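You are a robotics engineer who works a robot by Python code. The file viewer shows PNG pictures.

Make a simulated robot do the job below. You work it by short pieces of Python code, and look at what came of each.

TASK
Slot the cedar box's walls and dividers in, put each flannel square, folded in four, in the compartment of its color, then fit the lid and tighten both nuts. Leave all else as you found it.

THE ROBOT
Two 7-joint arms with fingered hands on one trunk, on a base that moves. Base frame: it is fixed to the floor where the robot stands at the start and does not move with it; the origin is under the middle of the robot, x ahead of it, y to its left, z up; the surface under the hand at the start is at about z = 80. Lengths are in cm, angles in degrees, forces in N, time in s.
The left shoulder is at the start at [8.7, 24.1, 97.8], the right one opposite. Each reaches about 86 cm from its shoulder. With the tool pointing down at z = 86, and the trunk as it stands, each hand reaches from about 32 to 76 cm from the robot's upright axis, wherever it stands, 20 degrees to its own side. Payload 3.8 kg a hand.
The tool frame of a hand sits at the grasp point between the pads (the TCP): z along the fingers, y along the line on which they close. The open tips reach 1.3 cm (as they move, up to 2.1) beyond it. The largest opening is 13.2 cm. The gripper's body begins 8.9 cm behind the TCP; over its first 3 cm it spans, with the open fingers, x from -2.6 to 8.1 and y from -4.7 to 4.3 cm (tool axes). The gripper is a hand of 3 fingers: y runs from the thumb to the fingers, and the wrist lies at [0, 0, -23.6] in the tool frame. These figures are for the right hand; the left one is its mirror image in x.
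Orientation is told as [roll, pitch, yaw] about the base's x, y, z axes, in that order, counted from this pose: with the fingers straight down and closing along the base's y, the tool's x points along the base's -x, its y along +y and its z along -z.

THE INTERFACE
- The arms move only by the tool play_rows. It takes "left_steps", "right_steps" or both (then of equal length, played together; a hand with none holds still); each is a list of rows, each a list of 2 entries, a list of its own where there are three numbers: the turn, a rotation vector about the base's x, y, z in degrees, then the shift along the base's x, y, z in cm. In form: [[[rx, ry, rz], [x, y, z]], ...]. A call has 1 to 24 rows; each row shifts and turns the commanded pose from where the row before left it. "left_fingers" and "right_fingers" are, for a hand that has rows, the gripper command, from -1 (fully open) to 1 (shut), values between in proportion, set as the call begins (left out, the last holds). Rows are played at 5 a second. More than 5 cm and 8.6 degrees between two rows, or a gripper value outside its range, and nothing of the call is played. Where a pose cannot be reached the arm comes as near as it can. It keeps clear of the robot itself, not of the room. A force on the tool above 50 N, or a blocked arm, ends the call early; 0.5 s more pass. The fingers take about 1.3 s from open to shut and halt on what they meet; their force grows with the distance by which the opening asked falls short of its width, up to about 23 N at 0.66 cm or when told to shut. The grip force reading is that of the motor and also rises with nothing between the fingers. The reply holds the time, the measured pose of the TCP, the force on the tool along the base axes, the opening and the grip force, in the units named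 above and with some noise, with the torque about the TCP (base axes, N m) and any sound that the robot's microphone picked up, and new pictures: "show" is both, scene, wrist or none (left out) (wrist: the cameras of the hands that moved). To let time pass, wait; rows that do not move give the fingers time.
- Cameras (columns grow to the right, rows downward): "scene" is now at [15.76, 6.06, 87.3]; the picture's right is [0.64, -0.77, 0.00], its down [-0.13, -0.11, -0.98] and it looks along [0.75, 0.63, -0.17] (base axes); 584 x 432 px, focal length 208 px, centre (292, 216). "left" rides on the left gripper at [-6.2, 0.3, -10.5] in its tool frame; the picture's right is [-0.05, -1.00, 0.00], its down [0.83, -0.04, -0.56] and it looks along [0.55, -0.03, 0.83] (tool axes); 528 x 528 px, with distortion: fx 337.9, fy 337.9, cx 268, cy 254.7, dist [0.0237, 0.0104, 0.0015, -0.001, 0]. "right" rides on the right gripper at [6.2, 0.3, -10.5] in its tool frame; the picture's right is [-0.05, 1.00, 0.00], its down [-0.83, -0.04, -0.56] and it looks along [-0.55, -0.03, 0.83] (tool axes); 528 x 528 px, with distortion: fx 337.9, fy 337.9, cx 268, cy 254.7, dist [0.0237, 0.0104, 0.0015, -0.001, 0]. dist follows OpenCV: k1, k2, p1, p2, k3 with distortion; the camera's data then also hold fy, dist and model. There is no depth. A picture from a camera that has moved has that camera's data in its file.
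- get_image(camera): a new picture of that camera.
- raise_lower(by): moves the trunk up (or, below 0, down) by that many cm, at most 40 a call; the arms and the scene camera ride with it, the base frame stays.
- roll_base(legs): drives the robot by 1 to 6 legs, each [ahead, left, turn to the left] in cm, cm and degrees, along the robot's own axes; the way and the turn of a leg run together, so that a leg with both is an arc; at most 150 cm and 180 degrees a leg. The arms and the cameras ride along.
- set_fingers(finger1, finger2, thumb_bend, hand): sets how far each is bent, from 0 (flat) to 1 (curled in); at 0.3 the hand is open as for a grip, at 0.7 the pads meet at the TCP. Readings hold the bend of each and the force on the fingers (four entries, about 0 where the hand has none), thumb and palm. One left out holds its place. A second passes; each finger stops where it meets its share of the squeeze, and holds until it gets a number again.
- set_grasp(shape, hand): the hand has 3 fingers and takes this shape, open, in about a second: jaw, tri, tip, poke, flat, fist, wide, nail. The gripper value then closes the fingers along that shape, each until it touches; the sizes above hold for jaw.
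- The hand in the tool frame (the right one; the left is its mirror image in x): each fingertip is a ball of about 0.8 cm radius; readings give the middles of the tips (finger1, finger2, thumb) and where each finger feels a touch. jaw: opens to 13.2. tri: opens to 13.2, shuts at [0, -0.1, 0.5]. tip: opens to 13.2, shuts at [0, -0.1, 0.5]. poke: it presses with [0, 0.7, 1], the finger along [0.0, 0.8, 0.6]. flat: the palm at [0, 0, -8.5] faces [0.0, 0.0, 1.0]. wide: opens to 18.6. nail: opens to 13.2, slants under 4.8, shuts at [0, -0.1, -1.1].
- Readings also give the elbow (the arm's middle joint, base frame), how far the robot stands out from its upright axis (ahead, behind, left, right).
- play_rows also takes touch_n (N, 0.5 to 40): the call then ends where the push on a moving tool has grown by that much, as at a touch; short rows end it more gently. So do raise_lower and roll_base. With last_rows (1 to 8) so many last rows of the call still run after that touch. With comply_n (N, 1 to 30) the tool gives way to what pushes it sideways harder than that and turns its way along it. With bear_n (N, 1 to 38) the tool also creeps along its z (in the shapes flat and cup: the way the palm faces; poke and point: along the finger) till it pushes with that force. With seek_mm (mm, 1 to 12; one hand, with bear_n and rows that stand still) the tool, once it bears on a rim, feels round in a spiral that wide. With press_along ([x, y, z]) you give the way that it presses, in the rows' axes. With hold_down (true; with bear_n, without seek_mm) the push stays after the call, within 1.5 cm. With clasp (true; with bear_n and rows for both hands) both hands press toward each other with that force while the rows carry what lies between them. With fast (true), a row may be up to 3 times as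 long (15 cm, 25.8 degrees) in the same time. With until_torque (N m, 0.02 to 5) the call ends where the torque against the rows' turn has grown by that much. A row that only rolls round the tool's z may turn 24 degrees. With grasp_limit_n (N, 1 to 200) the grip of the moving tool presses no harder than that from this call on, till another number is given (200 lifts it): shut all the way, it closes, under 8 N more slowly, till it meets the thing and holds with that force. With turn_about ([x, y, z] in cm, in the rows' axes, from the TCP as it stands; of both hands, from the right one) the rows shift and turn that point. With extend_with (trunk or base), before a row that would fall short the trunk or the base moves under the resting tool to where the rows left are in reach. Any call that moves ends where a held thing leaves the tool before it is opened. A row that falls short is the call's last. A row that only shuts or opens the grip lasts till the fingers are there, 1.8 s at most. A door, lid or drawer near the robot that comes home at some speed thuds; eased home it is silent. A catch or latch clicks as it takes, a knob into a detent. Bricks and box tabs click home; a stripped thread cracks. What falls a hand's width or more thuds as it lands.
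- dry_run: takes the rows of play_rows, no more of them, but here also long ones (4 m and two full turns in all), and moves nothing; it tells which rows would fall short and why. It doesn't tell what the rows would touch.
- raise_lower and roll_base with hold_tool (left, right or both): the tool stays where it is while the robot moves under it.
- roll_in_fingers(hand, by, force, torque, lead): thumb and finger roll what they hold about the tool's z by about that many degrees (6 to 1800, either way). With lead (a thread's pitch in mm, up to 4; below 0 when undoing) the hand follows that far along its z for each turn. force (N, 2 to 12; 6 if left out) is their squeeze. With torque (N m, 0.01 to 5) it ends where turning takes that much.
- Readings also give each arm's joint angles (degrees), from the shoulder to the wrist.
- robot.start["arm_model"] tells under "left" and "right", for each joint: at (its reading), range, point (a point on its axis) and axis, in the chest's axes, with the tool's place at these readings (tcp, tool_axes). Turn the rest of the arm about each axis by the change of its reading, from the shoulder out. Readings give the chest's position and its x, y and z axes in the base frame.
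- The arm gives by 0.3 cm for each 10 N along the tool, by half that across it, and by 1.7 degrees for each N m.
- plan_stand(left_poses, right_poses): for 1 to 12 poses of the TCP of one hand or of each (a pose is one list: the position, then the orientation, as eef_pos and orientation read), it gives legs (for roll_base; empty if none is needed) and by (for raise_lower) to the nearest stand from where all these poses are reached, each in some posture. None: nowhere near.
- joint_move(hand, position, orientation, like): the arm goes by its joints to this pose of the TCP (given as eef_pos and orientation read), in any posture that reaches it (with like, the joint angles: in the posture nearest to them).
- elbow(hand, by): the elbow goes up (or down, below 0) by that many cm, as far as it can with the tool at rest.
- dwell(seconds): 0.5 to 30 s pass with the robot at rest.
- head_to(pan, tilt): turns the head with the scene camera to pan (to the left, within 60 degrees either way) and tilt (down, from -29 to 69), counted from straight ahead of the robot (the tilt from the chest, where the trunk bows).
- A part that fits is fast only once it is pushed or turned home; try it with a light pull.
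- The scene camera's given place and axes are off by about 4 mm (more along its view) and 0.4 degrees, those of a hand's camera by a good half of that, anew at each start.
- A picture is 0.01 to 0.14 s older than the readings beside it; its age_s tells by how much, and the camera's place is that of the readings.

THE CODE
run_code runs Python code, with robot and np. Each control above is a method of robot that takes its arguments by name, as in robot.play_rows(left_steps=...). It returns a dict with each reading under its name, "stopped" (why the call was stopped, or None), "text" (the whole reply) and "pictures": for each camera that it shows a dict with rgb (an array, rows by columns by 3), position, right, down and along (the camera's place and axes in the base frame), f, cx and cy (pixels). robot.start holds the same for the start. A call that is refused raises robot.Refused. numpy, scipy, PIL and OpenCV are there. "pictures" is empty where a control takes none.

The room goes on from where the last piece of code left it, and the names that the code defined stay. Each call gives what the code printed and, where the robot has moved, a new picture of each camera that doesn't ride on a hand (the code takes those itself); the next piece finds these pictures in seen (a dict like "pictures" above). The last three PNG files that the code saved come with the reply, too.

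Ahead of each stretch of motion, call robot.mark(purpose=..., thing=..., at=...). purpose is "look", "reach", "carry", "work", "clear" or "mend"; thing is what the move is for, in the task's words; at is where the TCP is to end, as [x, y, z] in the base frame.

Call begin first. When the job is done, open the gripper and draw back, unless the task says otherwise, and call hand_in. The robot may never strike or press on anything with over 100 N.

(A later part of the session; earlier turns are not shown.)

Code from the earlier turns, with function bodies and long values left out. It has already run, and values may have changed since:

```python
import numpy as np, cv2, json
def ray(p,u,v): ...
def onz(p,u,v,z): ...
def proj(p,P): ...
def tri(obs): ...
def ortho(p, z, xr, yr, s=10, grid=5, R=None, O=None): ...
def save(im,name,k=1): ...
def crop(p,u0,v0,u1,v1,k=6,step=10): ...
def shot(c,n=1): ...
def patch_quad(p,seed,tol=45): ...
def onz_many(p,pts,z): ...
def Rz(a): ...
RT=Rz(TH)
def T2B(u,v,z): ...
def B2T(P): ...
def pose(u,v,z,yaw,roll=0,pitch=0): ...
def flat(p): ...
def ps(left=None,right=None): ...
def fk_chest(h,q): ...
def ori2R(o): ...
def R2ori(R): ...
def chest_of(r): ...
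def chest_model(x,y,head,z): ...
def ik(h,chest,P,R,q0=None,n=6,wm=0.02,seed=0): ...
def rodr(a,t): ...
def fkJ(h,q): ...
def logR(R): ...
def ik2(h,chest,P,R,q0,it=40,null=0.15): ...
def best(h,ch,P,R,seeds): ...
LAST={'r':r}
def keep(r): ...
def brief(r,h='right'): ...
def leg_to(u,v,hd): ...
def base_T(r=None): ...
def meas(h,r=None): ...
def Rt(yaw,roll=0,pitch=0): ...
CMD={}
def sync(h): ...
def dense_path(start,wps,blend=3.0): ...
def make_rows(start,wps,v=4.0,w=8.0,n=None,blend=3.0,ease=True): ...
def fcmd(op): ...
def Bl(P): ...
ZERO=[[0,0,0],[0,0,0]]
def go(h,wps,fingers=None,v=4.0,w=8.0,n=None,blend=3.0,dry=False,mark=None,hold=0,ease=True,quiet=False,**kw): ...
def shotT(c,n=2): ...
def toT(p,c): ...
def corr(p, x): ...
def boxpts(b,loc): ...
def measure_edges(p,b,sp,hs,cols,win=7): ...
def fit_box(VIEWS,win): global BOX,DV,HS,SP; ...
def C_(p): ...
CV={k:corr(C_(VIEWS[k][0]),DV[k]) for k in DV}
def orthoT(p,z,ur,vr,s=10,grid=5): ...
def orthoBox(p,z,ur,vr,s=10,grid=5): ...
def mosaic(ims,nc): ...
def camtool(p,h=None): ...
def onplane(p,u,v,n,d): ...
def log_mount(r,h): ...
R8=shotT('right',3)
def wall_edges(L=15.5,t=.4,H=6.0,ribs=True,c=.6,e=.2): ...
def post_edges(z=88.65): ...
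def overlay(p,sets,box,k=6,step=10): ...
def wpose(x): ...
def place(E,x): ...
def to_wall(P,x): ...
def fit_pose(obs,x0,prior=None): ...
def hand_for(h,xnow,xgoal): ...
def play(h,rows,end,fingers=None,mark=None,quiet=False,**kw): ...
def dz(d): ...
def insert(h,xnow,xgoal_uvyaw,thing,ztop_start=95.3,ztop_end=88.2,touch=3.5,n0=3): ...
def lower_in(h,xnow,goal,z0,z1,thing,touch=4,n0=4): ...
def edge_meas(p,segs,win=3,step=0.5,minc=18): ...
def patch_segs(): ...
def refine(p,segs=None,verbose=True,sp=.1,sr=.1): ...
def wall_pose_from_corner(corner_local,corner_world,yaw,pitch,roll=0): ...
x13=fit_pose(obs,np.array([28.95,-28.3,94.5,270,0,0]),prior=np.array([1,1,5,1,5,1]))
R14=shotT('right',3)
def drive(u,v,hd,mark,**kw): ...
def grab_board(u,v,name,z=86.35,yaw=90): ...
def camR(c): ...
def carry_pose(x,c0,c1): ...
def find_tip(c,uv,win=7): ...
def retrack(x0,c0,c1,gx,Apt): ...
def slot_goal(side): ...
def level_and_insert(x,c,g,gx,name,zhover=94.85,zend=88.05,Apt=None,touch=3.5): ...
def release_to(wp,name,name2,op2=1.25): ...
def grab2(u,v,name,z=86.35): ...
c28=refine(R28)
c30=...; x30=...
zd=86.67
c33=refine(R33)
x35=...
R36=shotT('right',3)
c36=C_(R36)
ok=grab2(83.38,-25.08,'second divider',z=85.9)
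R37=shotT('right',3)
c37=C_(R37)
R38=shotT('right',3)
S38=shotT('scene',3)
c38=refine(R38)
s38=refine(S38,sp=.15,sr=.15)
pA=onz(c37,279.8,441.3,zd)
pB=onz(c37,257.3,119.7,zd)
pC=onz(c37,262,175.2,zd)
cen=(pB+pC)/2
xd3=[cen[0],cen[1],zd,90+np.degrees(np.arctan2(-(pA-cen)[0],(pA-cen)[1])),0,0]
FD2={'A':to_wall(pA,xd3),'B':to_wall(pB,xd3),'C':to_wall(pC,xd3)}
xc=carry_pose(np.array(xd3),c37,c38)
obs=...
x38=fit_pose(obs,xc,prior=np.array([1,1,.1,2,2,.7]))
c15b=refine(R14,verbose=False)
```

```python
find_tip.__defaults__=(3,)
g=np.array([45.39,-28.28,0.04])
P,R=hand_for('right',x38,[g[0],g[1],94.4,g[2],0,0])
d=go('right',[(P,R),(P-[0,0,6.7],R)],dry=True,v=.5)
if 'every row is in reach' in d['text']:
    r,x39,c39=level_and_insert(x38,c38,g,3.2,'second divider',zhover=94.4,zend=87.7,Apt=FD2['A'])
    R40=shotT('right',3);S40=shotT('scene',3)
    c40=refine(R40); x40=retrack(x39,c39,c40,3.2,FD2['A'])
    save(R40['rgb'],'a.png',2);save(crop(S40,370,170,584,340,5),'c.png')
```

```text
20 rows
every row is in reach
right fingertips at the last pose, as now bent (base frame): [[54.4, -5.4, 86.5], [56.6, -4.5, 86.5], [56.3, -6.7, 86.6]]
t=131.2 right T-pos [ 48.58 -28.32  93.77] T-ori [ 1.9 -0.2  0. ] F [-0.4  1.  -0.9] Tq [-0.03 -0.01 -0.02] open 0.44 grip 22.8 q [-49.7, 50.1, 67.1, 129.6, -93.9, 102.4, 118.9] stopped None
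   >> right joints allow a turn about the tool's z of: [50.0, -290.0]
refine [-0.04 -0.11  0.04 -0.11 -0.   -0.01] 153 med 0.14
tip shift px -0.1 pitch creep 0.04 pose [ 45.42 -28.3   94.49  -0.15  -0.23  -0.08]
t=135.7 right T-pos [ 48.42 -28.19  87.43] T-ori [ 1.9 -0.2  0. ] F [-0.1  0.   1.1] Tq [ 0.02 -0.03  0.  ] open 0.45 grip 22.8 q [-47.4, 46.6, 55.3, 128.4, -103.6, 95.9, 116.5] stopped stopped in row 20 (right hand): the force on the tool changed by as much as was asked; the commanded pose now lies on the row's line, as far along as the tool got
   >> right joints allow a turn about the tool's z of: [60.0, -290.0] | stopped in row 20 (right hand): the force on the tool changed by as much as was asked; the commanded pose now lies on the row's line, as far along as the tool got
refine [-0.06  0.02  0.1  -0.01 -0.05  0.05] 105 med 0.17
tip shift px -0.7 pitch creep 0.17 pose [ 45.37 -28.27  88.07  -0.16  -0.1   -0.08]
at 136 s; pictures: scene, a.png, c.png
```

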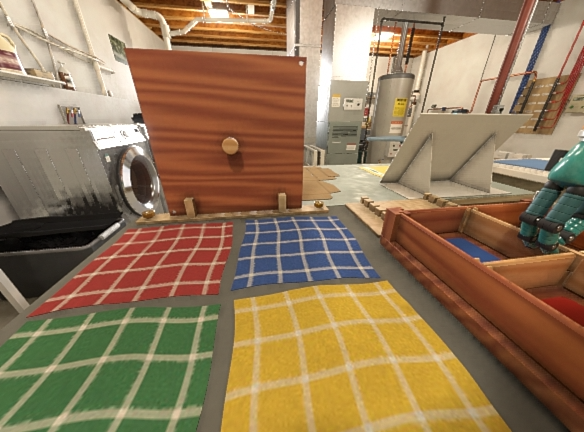

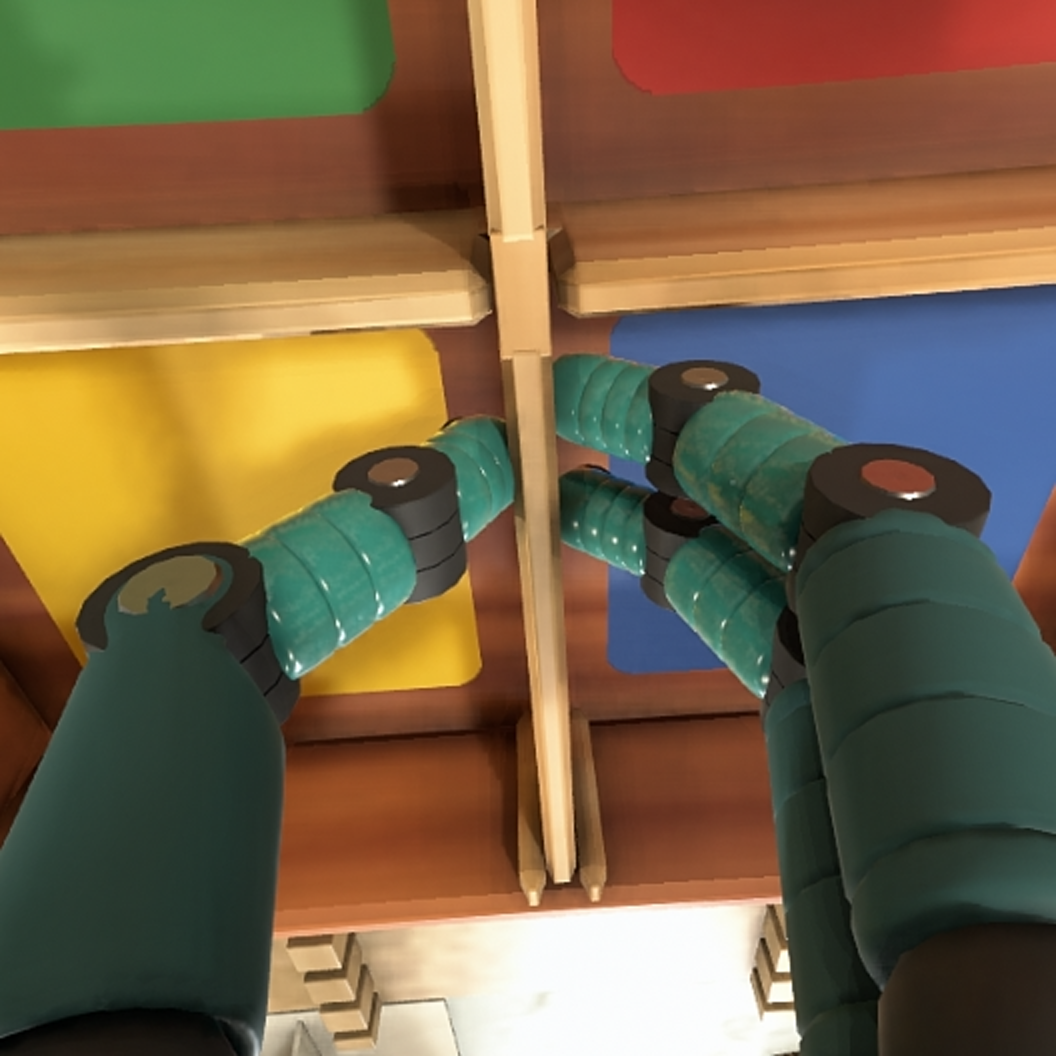

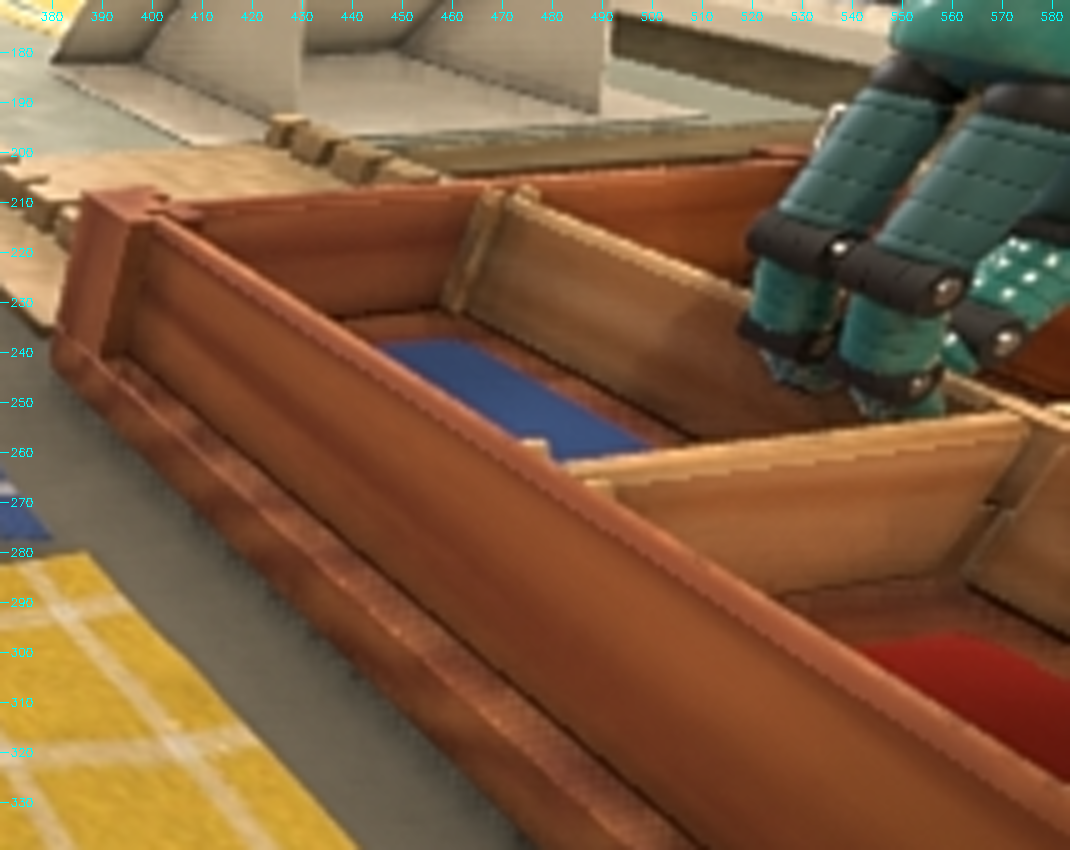

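```python
P0,R0_=CMD['right']
play('right',[ZERO,ZERO,dz(1.0),dz(2.5),dz(3),dz(1.5)],(P0+[0,0,8],R0_),fingers=fcmd(2.2),mark=('clear','second divider'))
R41=shotT('right',3);S41=shotT('scene',3); c41=refine(R41); s41=refine(S41,sp=.15,sr=.15)
save(R41['rgb'],'c.png',2)
# table height: best agreement of the blue cloth between a hand view and the scene view
def ncc(a,b):
    a=a.astype(float).mean(2);b=b.astype(float).mean(2);a=a-cv2.GaussianBlur(a,(0,0),12);b=b-cv2.GaussianBlur(b,(0,0),12); return (a*b).sum()/np.sqrt((a*a).sum()*(b*b).sum())
for nm,p,q,ur,vr in [('blue',c28,s41,(57,60),(0,15)),('blue2',refine(R8,verbose=False),s41,(68,75),(0,15)),('yellow',CV['R3'],s41,(29,50),(-4,-1)),('yellow2',c33,s41,(37,43),(-2,14)),('yellow3',CV['R0'],s41,(28,36),(-3,4))]:
    zs=np.arange(79.6,81.6,.1); sc=[ncc(orthoT(p,z,ur,vr,10,0),orthoT(q,z,ur,vr,10,0)) for z in zs]; print(nm,round(zs[int(np.argmax(sc))],2),round(max(sc),2))
save(orthoT(s41,80.6,(24,90),(-14,54),15,5),'a.png')
```

```text
t=138.2 right T-pos [ 48.53 -28.26  95.42] T-ori [ 1.9 -0.2  0. ] F [ 0.3 -1.3  0.1] Tq [0.04 0.01 0.01] open 2.23 grip 0.1 q [-50.3, 51.1, 70.4, 129.6, -91.2, 104.2, 119.6] stopped None
   >> right joints allow a turn about the tool's z of: [50.0, -290.0]
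refine [-0.08 -0.04 -0.01 -0.    0.05  0.11] 164 med 0.12
refine [ 0.23 -0.25  0.45  0.   -0.03 -0.04] 120 med 0.7
blue 80.2 0.53
blue2 80.2 0.47
yellow 80.1 0.26
yellow2 80.1 0.86
yellow3 80.0 0.27
at 138 s; pictures: scene, c.png, a.png
```

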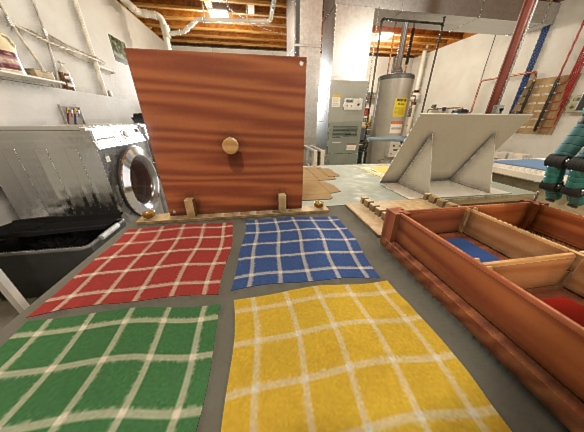

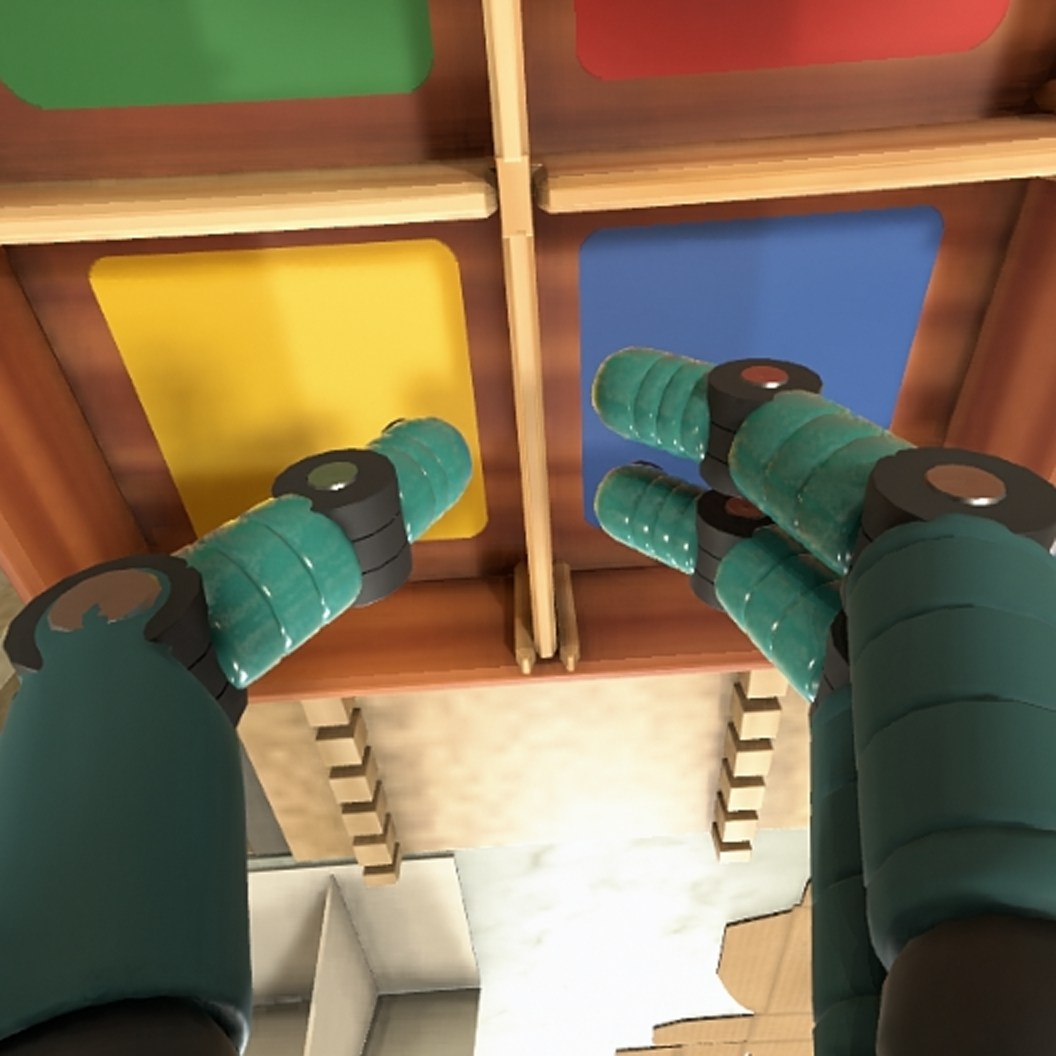

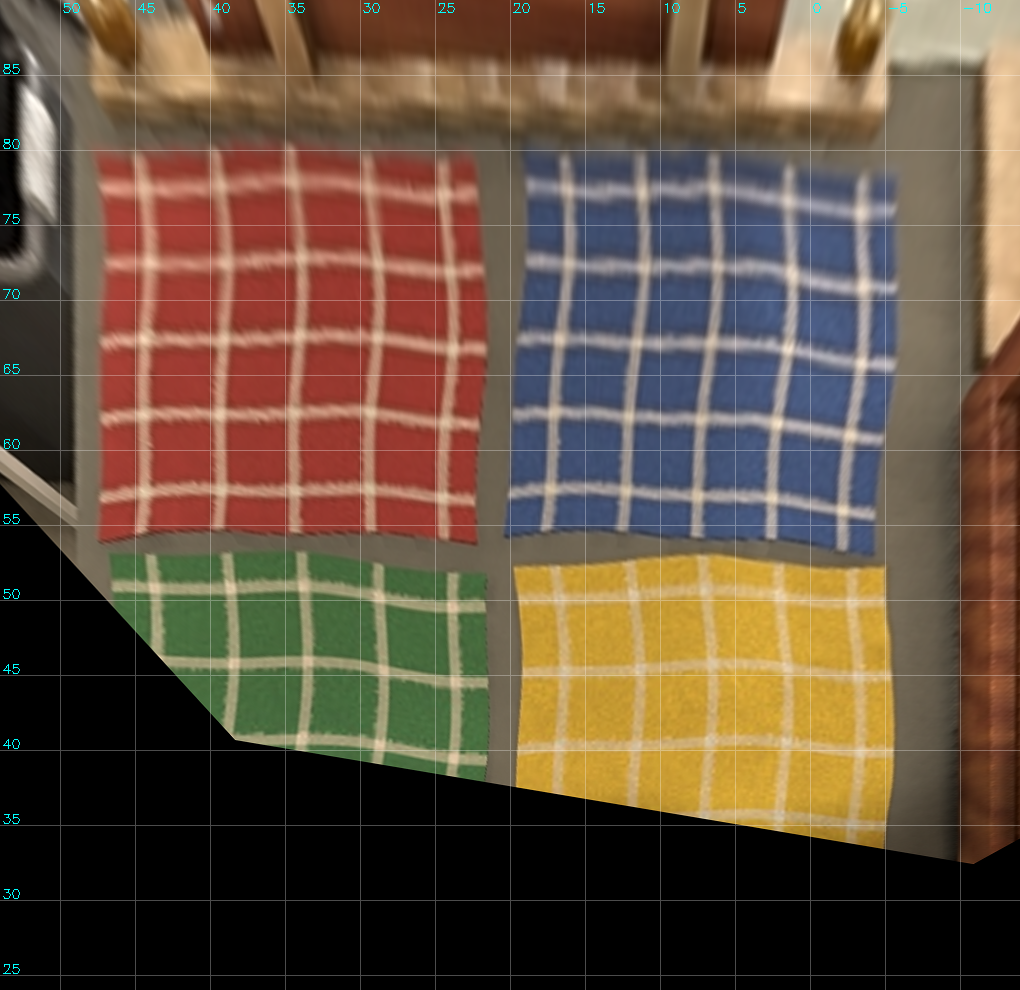

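```python
ZC=80.15
r=drive(4.5,10,0,('reach','yellow flannel square'),hold_tool='right'); brief(r); brief(r,'left')
robot.mark(purpose="look",thing="flannel squares"); r=keep(robot.head_to(pan=0,tilt=48)); sync('right');sync('left')
S42=shotT('scene',3); s42=C_(S42); print(s42['position'])
save(orthoT(s42,ZC,(22,84),(-14,52),15,5),'a.png')
```

```text
leg [-4.98, 1.21, -36.3] -> (array([ 4.22, 10.31]), -0.9, 116.95) None
t=144.0 right T-pos [ 47.7  -28.95  95.54] T-ori [ 2.   0.3 -0.8] F [ 0.8 -0.2  0. ] Tq [ 0.03 -0.    0.  ] open 2.24 grip 0.1 q [-41.3, 141.0, 31.5, 95.1, -50.2, 56.9, 107.0] stopped None
t=144.0 left T-pos [ 38.23  38.01 132.35] T-ori [ 0.1  0.2 -1.2] F [-0.3  0.5  0.5] Tq [ 0.04  0.01 -0.01] open 13.23 grip 0.0 q [2.8, 146.8, 39.2, 82.0, -33.6, 109.6, -61.0] stopped None
[ 23.84722491   9.52726484 100.89830386]
at 146 s; pictures: scene, a.png
```

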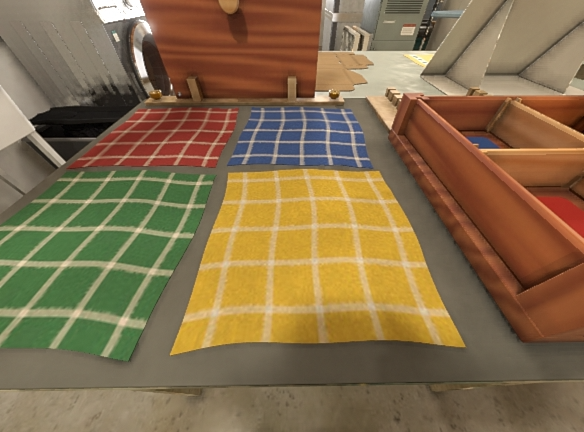

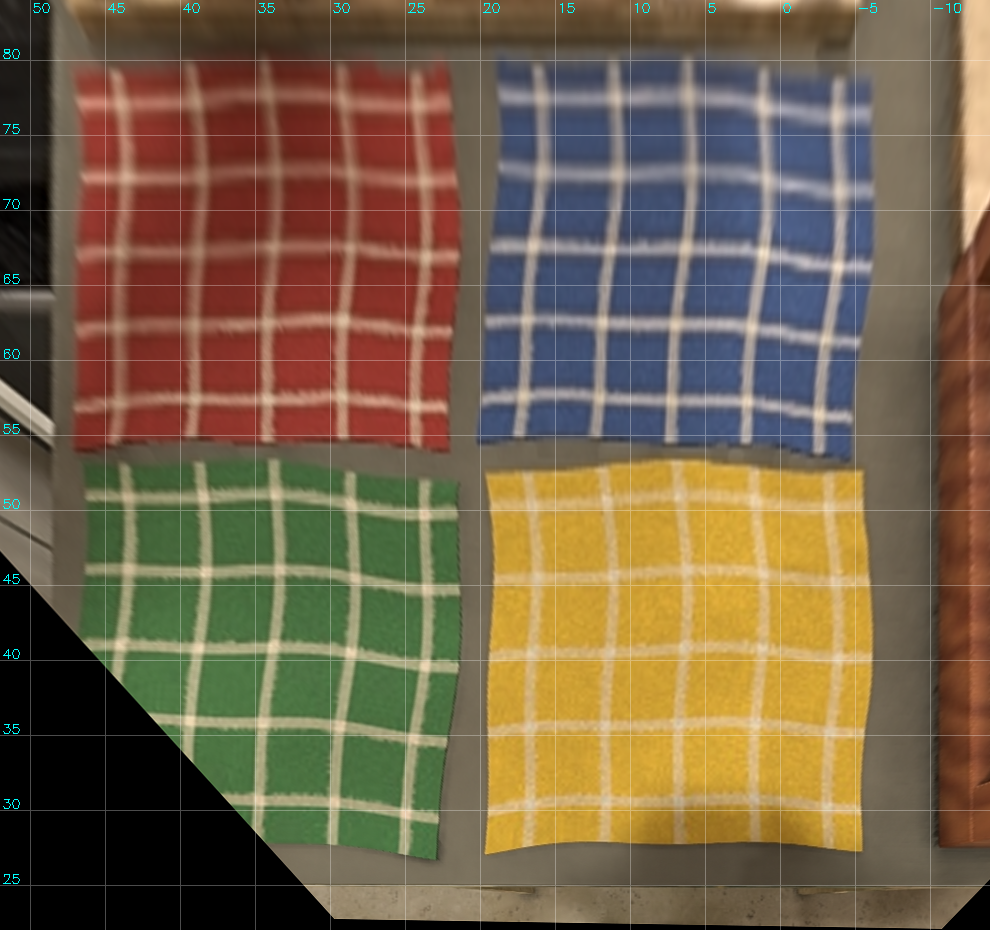

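```python
def go2(wl,wr,fl=None,fr=None,v=4.5,w=8.4,n=None,blend=3.0,dry=False,mark=None,hold=0,ease=True,quiet=False,**kw):
    if n is None: n=max(len(make_rows(CMD['left'],wl,v,w,None,blend,ease)),len(make_rows(CMD['right'],wr,v,w,None,blend,ease)))
    rl=make_rows(CMD['left'],wl,v,w,n,blend,ease)+[ZERO]*hold; rr=make_rows(CMD['right'],wr,v,w,n,blend,ease)+[ZERO]*hold
    if dry:
        d=robot.dry_run(left_steps=rl[:24],right_steps=rr[:24]); print(len(rl),'rows:',' | '.join(l for l in d['text'].split('\n') if 'fingertips' not in l)); return 'every row is in reach' in d['text']
    if mark: robot.mark(purpose=mark[0],thing=mark[1],at=Bl(wr[-1][0]))
    for i in range(0,len(rl),24):
        a={'left_steps':rl[i:i+24],'right_steps':rr[i:i+24]}
        if i==0 and fl is not None: a['left_fingers']=fl
        if i==0 and fr is not None: a['right_fingers']=fr
        r=keep(robot.play_rows(**a,**kw))
        if r['stopped']: break
    if r['stopped'] or 'bear_n' in kw: sync('left');sync('right')
    else:
        CMD['left']=(np.array(wl[-1][0],float),wl[-1][1]); CMD['right']=(np.array(wr[-1][0],float),wr[-1][1])
    if not quiet: brief(r,'left');brief(r,'right')
    return r
wl=[((47,22,100),Rt(-60)),((49.3,17.4,85),Rt(-90))]
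wr=[((48,-14,97),Rt(-55)),((49.3,-4.5,94),Rt(-85)),((49.3,-3.3,85),Rt(-90))]
go2(wl,wr,dry=True)
wr2=[((48,-22,98),Rt(90)),((48,-12,98),Rt(180)),((49.3,-4,94),Rt(255)),((49.3,-3.3,85),Rt(270))]
go2(wl,wr2,dry=True)
print(LAST['r']['text'][-300:])
```

```text
14 rows: left hand would fall short: row 7, 8, 9, 10, 11, 12, 13, 14 (row 7: joint 2 at its end (1 is at the shoulder); short by 1.2 cm and 2.0 degrees; another posture of the arm reaches the last pose; with extend_with the robot looks for a place from which the rows are in reach) | right hand would fall short: row 6, 7, 8, 9, 10, 11, 12, 13, 14 (row 6: joint 2, 7 at its end (1 is at the shoulder); short by 0.5 cm and 2.0 degrees; another posture of the arm reaches the last pose; with extend_with the robot looks for a place from which the rows are in reach)
34 rows: left hand would fall short: row 17, 18, 19, 20, 21, 22, 23, 24 (row 17: joint 2 at its end (1 is at the shoulder); short by 1.3 cm and 2.0 degrees; another posture of the arm reaches the last pose; with extend_with the robot looks for a place from which the rows are in reach) | right hand would fall short: row 22, 23, 24 (row 22: joint 1, 2 at its end (1 is at the shoulder); short by 0.7 cm and 6.0 degrees; another posture of the arm reaches the last pose; with extend_with the robot looks for a place from which the rows are in reach)
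[35.03, -23.12, 133.62]
trunk travel left (down, up): [-46.4, 1.7]
robot x, y, heading: [-0.39, 11.13, 23.4]
stands out: [49.2, 28.0, 48.3, 52.6]
chest position: [-0.25, 10.99, 116.94]
chest axes: [[0.9, 0.3851, -0.2041], [-0.3934, 0.9194, 0.0], [0.1876, 0.0803, 0.9789]]
head pan, tilt: [-0.1, 47.9]
at 146 s; pictures: scene
```

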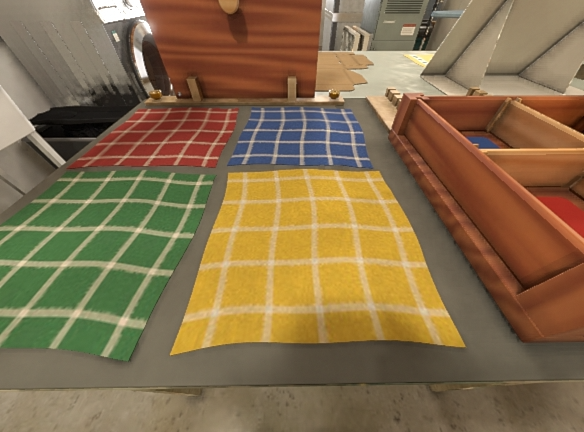

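```python
def chest_now(): return chest_of(LAST['r'])
def scan(h,path,q0,ch=None,show=True):
    ch=ch or chest_now(); q=np.array(q0,float); out=[]
    for P,R in path:
        q,e,m,pts=ik2(h,ch,T2B(*P),RT@R,q,it=30,null=0.05); out.append(q)
        if show: print('  ',h,np.round(P,1),'err',round(e,2),'margin',round(m),np.round(q),'elbow',np.round(B2T(pts[3])))
    return out
for h,v,yw,q0 in [('right',-3.3,270,[125,50,-105,105,-70,75,-120]),('left',17.4,-90,[125,50,-105,105,-70,75,60]),('left',17.4,90,[125,50,-105,105,-70,75,-120])]:
    scan(h,[((49.3,v,97),Rt(yw)),((49.3,v,81.4),Rt(yw)),((49.3,v,106),Rt(yw)),((38,v,94),Rt(yw))],q0)
```

```text
right [49.3 -3.3 97. ] err 0.0 margin 39 [ 113.   57.  -96.  105.  -75.   73. -114.] elbow [ 35. -28. 128.]
   right [49.3 -3.3 81.4] err 0.0 margin 44 [  95.   49.  -99.  100.  -92.   63. -110.] elbow [ 38. -27. 119.]
   right [ 49.3  -3.3 106. ] err 0.0 margin 28 [ 115.   59.  -84.  102.  -70.   87. -115.] elbow [ 34. -29. 130.]
   right [38.  -3.3 94. ] err 0.0 margin 14 [104.  62. -88. 130. -86.  75. -92.] elbow [ 34. -32. 125.]
   left [49.3 17.4 97. ] err 0.0 margin 37 [ 109.   50.  -88.  103.  -78.   78. -106.] elbow [ 39.  45. 126.]
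   left [49.3 17.4 81.4] err 0.0 margin 46 [  94.   43.  -95.   98.  -93.   67. -104.] elbow [ 40.  43. 117.]
   left [ 49.3  17.4 106. ] err 0.0 margin 27 [ 115.   52.  -82.   99.  -70.   88. -108.] elbow [ 37.  45. 130.]
   left [38.  17.4 94. ] err 0.0 margin 17 [106.  53. -88. 127. -85.  75. -84.] elbow [ 38.  46. 125.]
   left [49.3 17.4 97. ] err 0.0 margin 39 [111.  50. -91. 103. -76.  76.  74.] elbow [ 38.  44. 127.]
   left [49.3 17.4 81.4] err 0.0 margin 46 [ 95.  43. -97.  98. -92.  65.  77.] elbow [ 40.  43. 118.]
   left [ 49.3  17.4 106. ] err 0.0 margin 29 [117.  53. -85.  99. -69.  86.  71.] elbow [ 37.  45. 131.]
   left [38.  17.4 94. ] err 0.0 margin 17 [108.  53. -90. 127. -85.  73.  96.] elbow [ 38.  46. 126.]
at 146 s; pictures: none, as the robot has not moved
```

```python
def jm(h,P,R,like,mark):
    robot.mark(purpose=mark[0],thing=mark[1],at=Bl(P))
    r=keep(robot.joint_move(hand=h,position=[float(x) for x in T2B(*P)],orientation=[float(x) for x in R2ori(RT@R)],like=[float(x) for x in like]))
    if r['stopped']: sync(h)
    else: CMD[h]=(np.array(P,float),R)
    brief(r,h); return r
try:
    jm('right',(49.3,-3.3,97),Rt(270),[113,57,-96,105,-75,73,-114],('reach','yellow flannel square'))
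    jm('left',(49.3,18.5,97),Rt(-90),[109,50,-88,103,-78,78,-106],('reach','yellow flannel square'))
except robot.Refused as e: print('REF',e)
R43=shotT('right',2);L43=shotT('left',2)
save(R43['rgb'],'a.png',2);save(L43['rgb'],'b.png',2)
save(mosaic([orthoT(C_(L43),ZC,(40,60),(10,30),30,1),orthoT(C_(R43),ZC,(40,60),(-16,4),30,1)],2),'c.png')
```

```text
t=151.4 right T-pos [49.3  -3.31 97.06] T-ori [ -0.1  -0.1 -90.1] F [ 0.2 -0.4 -0.2] Tq [ 0.03  0.01 -0.06] open 2.24 grip 0.0 q [110.8, 57.0, -93.2, 105.2, -75.9, 75.3, -113.1] stopped None
t=157.1 left T-pos [49.4  18.61 97.03] T-ori [  0.    0.2 -90.1] F [ 0.  -0.1  0.2] Tq [ 0.01 -0.04  0.02] open 13.23 grip 0.0 q [106.3, 52.1, -85.4, 103.8, -79.3, 80.2, -106.3] stopped None
at 157 s; pictures: scene, a.png, b.png, c.png
```

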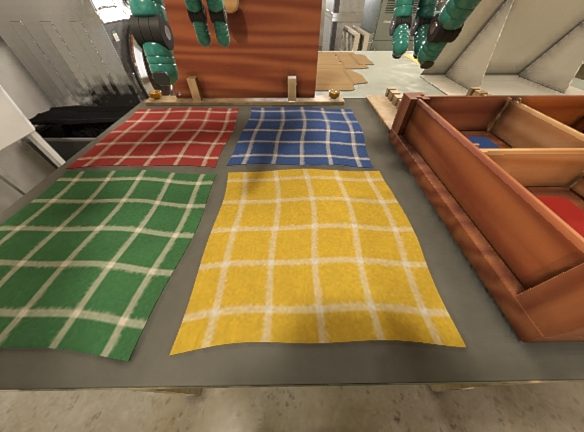

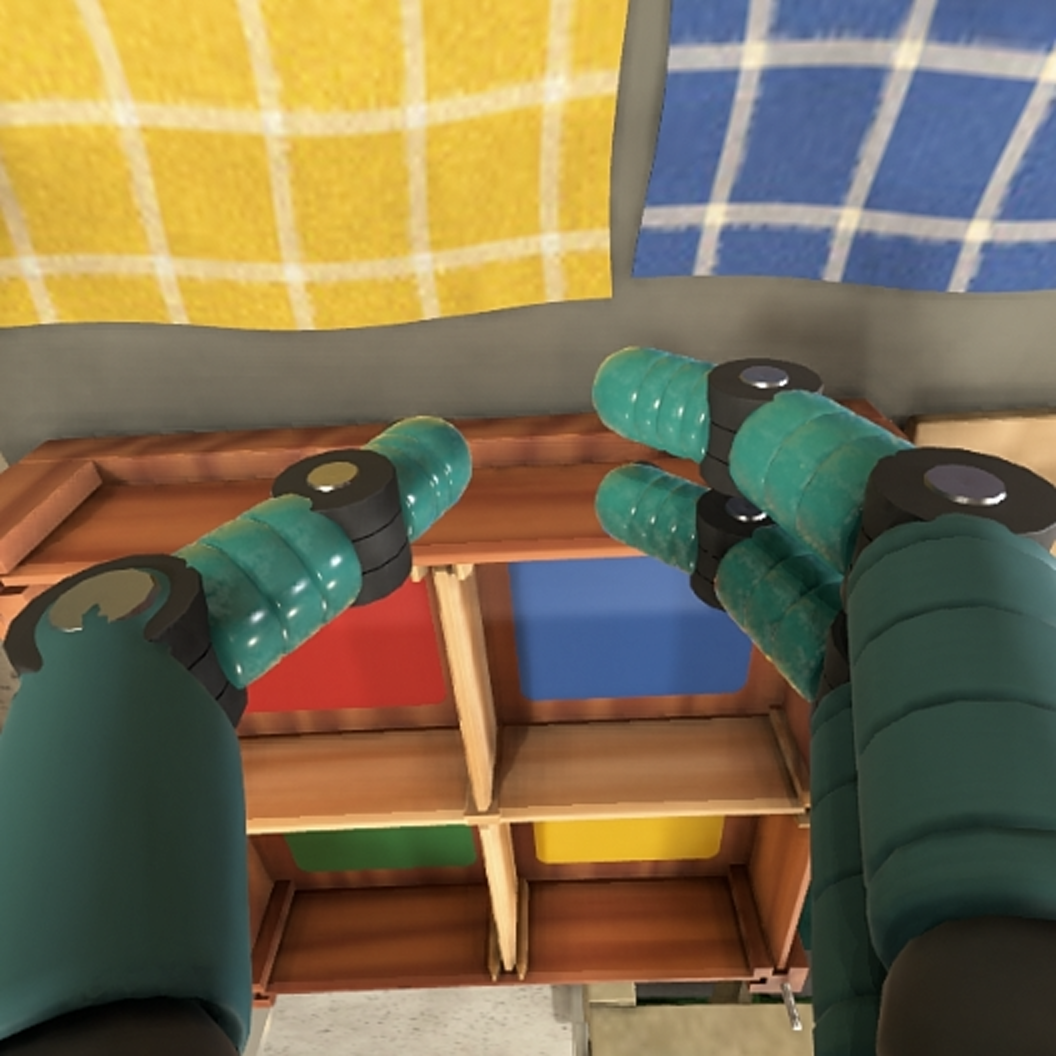

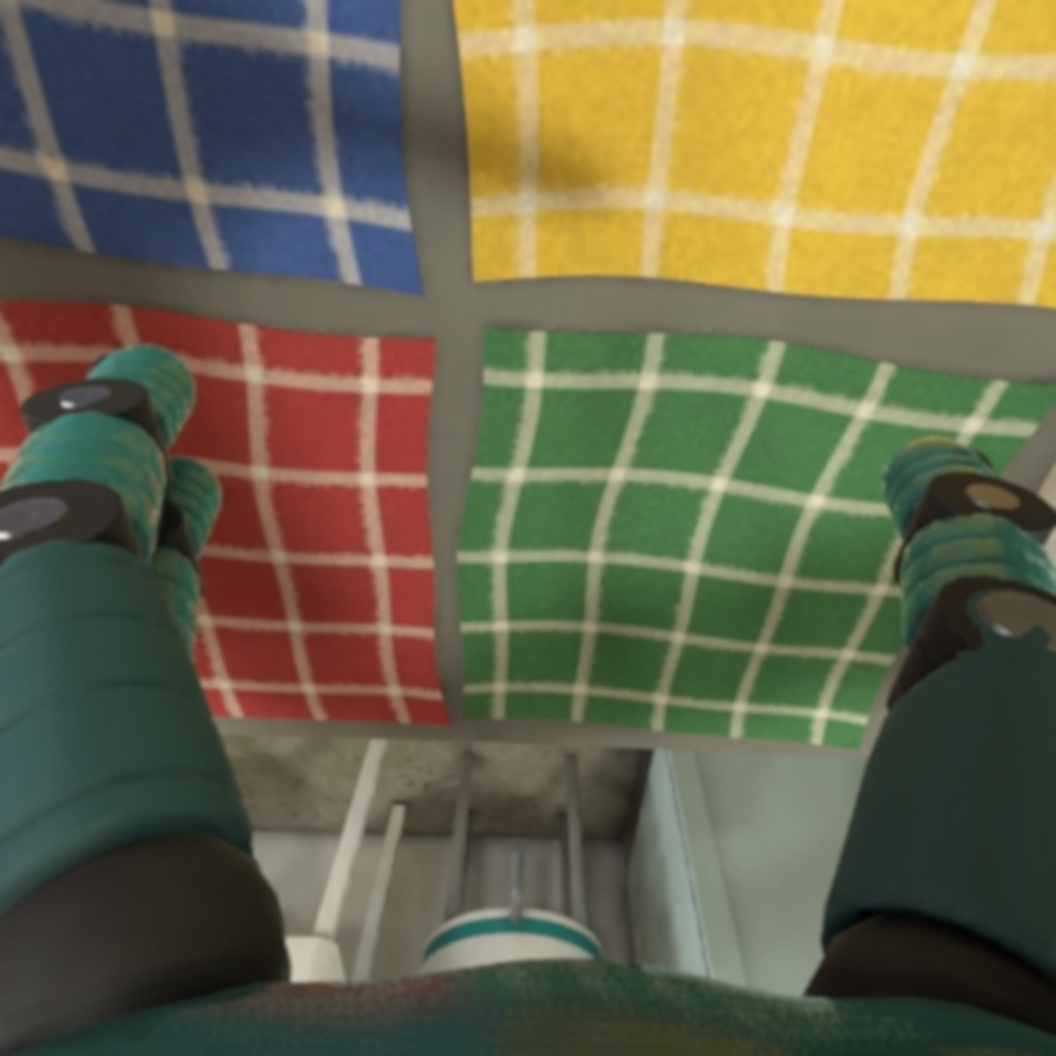

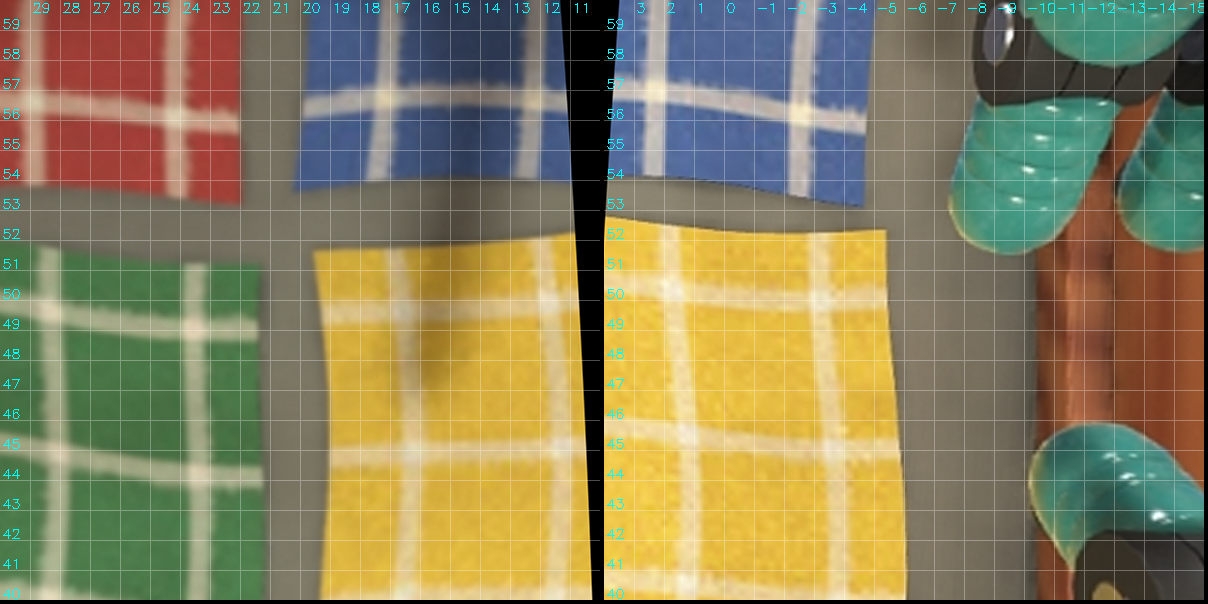

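```python
go2([((48.9,17.4,81.8),Rt(-90))],[((49.05,-3.2,81.8),Rt(270))],fl=fcmd(3.4),fr=fcmd(3.4),v=3,mark=('reach','yellow flannel square'))
robot.mark(purpose='reach',thing='yellow flannel square',at=Bl((49.05,-3.2,81.4)))
r=keep(robot.play_rows(left_steps=[ZERO]*4,right_steps=[ZERO]*4,bear_n=5)); brief(r,'left');brief(r)
print(r['left_finger forces'],r['right_finger forces'],r['right_fingertips'])
R44=shotT('right',2)
r=keep(robot.play_rows(left_steps=[ZERO]*4,right_steps=[ZERO]*4,bear_n=5,left_fingers=1,right_fingers=1)); brief(r,'left');brief(r)
print(r['left_finger forces'],r['right_finger forces'],r['right_fingertips'])
sync('left');sync('right')
R45=shotT('right',2);L45=shotT('left',2);S45=shotT('scene',2)
save(R44['rgb'],'a.png',2);save(R45['rgb'],'b.png',2);save(L45['rgb'],'c.png',2)
```

```text
t=159.0 left T-pos [49.12 17.31 81.98] T-ori [  0.    0.1 -90.1] F [-0.   0.7  0.1] Tq [-0.03 -0.01  0.01] open 3.53 grip 1.3 q [93.6, 43.0, -93.7, 98.6, -93.7, 67.8, -103.2] stopped None
   >> left joints allow a turn about the tool's z of: [70.0, -270.0] | right joints allow a turn about the tool's z of: [280.0, -60.0]
t=159.0 right T-pos [49.12 -3.24 81.7 ] T-ori [ -0.2   0.  -90.2] F [ 0.4 -0.2 -0.3] Tq [0. 0. 0.] open 3.4 grip 0.1 q [96.7, 48.8, -100.2, 100.7, -90.7, 62.4, -109.3] stopped None
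   >> left joints allow a turn about the tool's z of: [70.0, -270.0] | right joints allow a turn about the tool's z of: [280.0, -60.0]
t=159.9 left T-pos [48.97 17.35 81.58] T-ori [  0.   -0.1 -90. ] F [-0.6  1.9  7. ] Tq [0.02 0.   0.05] open 3.45 grip 0.0 q [93.1, 42.8, -93.8, 98.1, -94.1, 67.4, -103.3] stopped None
   >> left joints allow a turn about the tool's z of: [70.0, -280.0] | right joints allow a turn about the tool's z of: [280.0, -60.0]
t=159.9 right T-pos [49.06 -3.18 81.46] T-ori [  0.1   0.  -90.2] F [ 0.2 -0.4  4.4] Tq [-0.03 -0.14 -0.02] open 3.43 grip 0.1 q [96.3, 48.5, -100.4, 100.4, -91.3, 62.1, -109.2] stopped None
   >> left joints allow a turn about the tool's z of: [70.0, -280.0] | right joints allow a turn about the tool's z of: [280.0, -60.0]
[0.0, 0.0, 0.1, 0.0, 0.0, 0.1] [0.0, 0.1, 0.0, 0.0, 0.0, 0.0] [[1.22, 2.37, 0.5], [-1.24, 2.45, 0.52], [-0.02, -2.57, 0.44]]
t=161.2 left T-pos [48.97 17.2  81.58] T-ori [ -0.1  -0.1 -90.1] F [0.2 0.1 2.9] Tq [-0.03 -0.01  0.  ] open 1.57 grip 0.0 q [93.3, 42.8, -93.8, 98.4, -94.0, 67.5, -103.1] stopped None
   >> left joints allow a turn about the tool's z of: [70.0, -280.0] | right joints allow a turn about the tool's z of: [280.0, -60.0]
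t=161.2 right T-pos [49.08 -3.18 81.49] T-ori [  0.   -0.1 -90.1] F [ 0.8 -0.6  3.6] Tq [-0.03 -0.05 -0.02] open 0.77 grip 0.1 q [96.4, 48.6, -100.3, 100.6, -91.1, 62.2, -109.2] stopped None
   >> left joints allow a turn about the tool's z of: [70.0, -280.0] | right joints allow a turn about the tool's z of: [280.0, -60.0]
[0.0, 0.0, 0.0, 0.1, 0.0, 0.0] [0.1, 0.0, 0.0, 0.0, 0.0, 0.0] [[1.14, 1.35, 0.49], [-1.27, 1.29, 0.49], [0.0, -1.05, 0.41]]
at 162 s; pictures: scene, a.png, b.png, c.png
```

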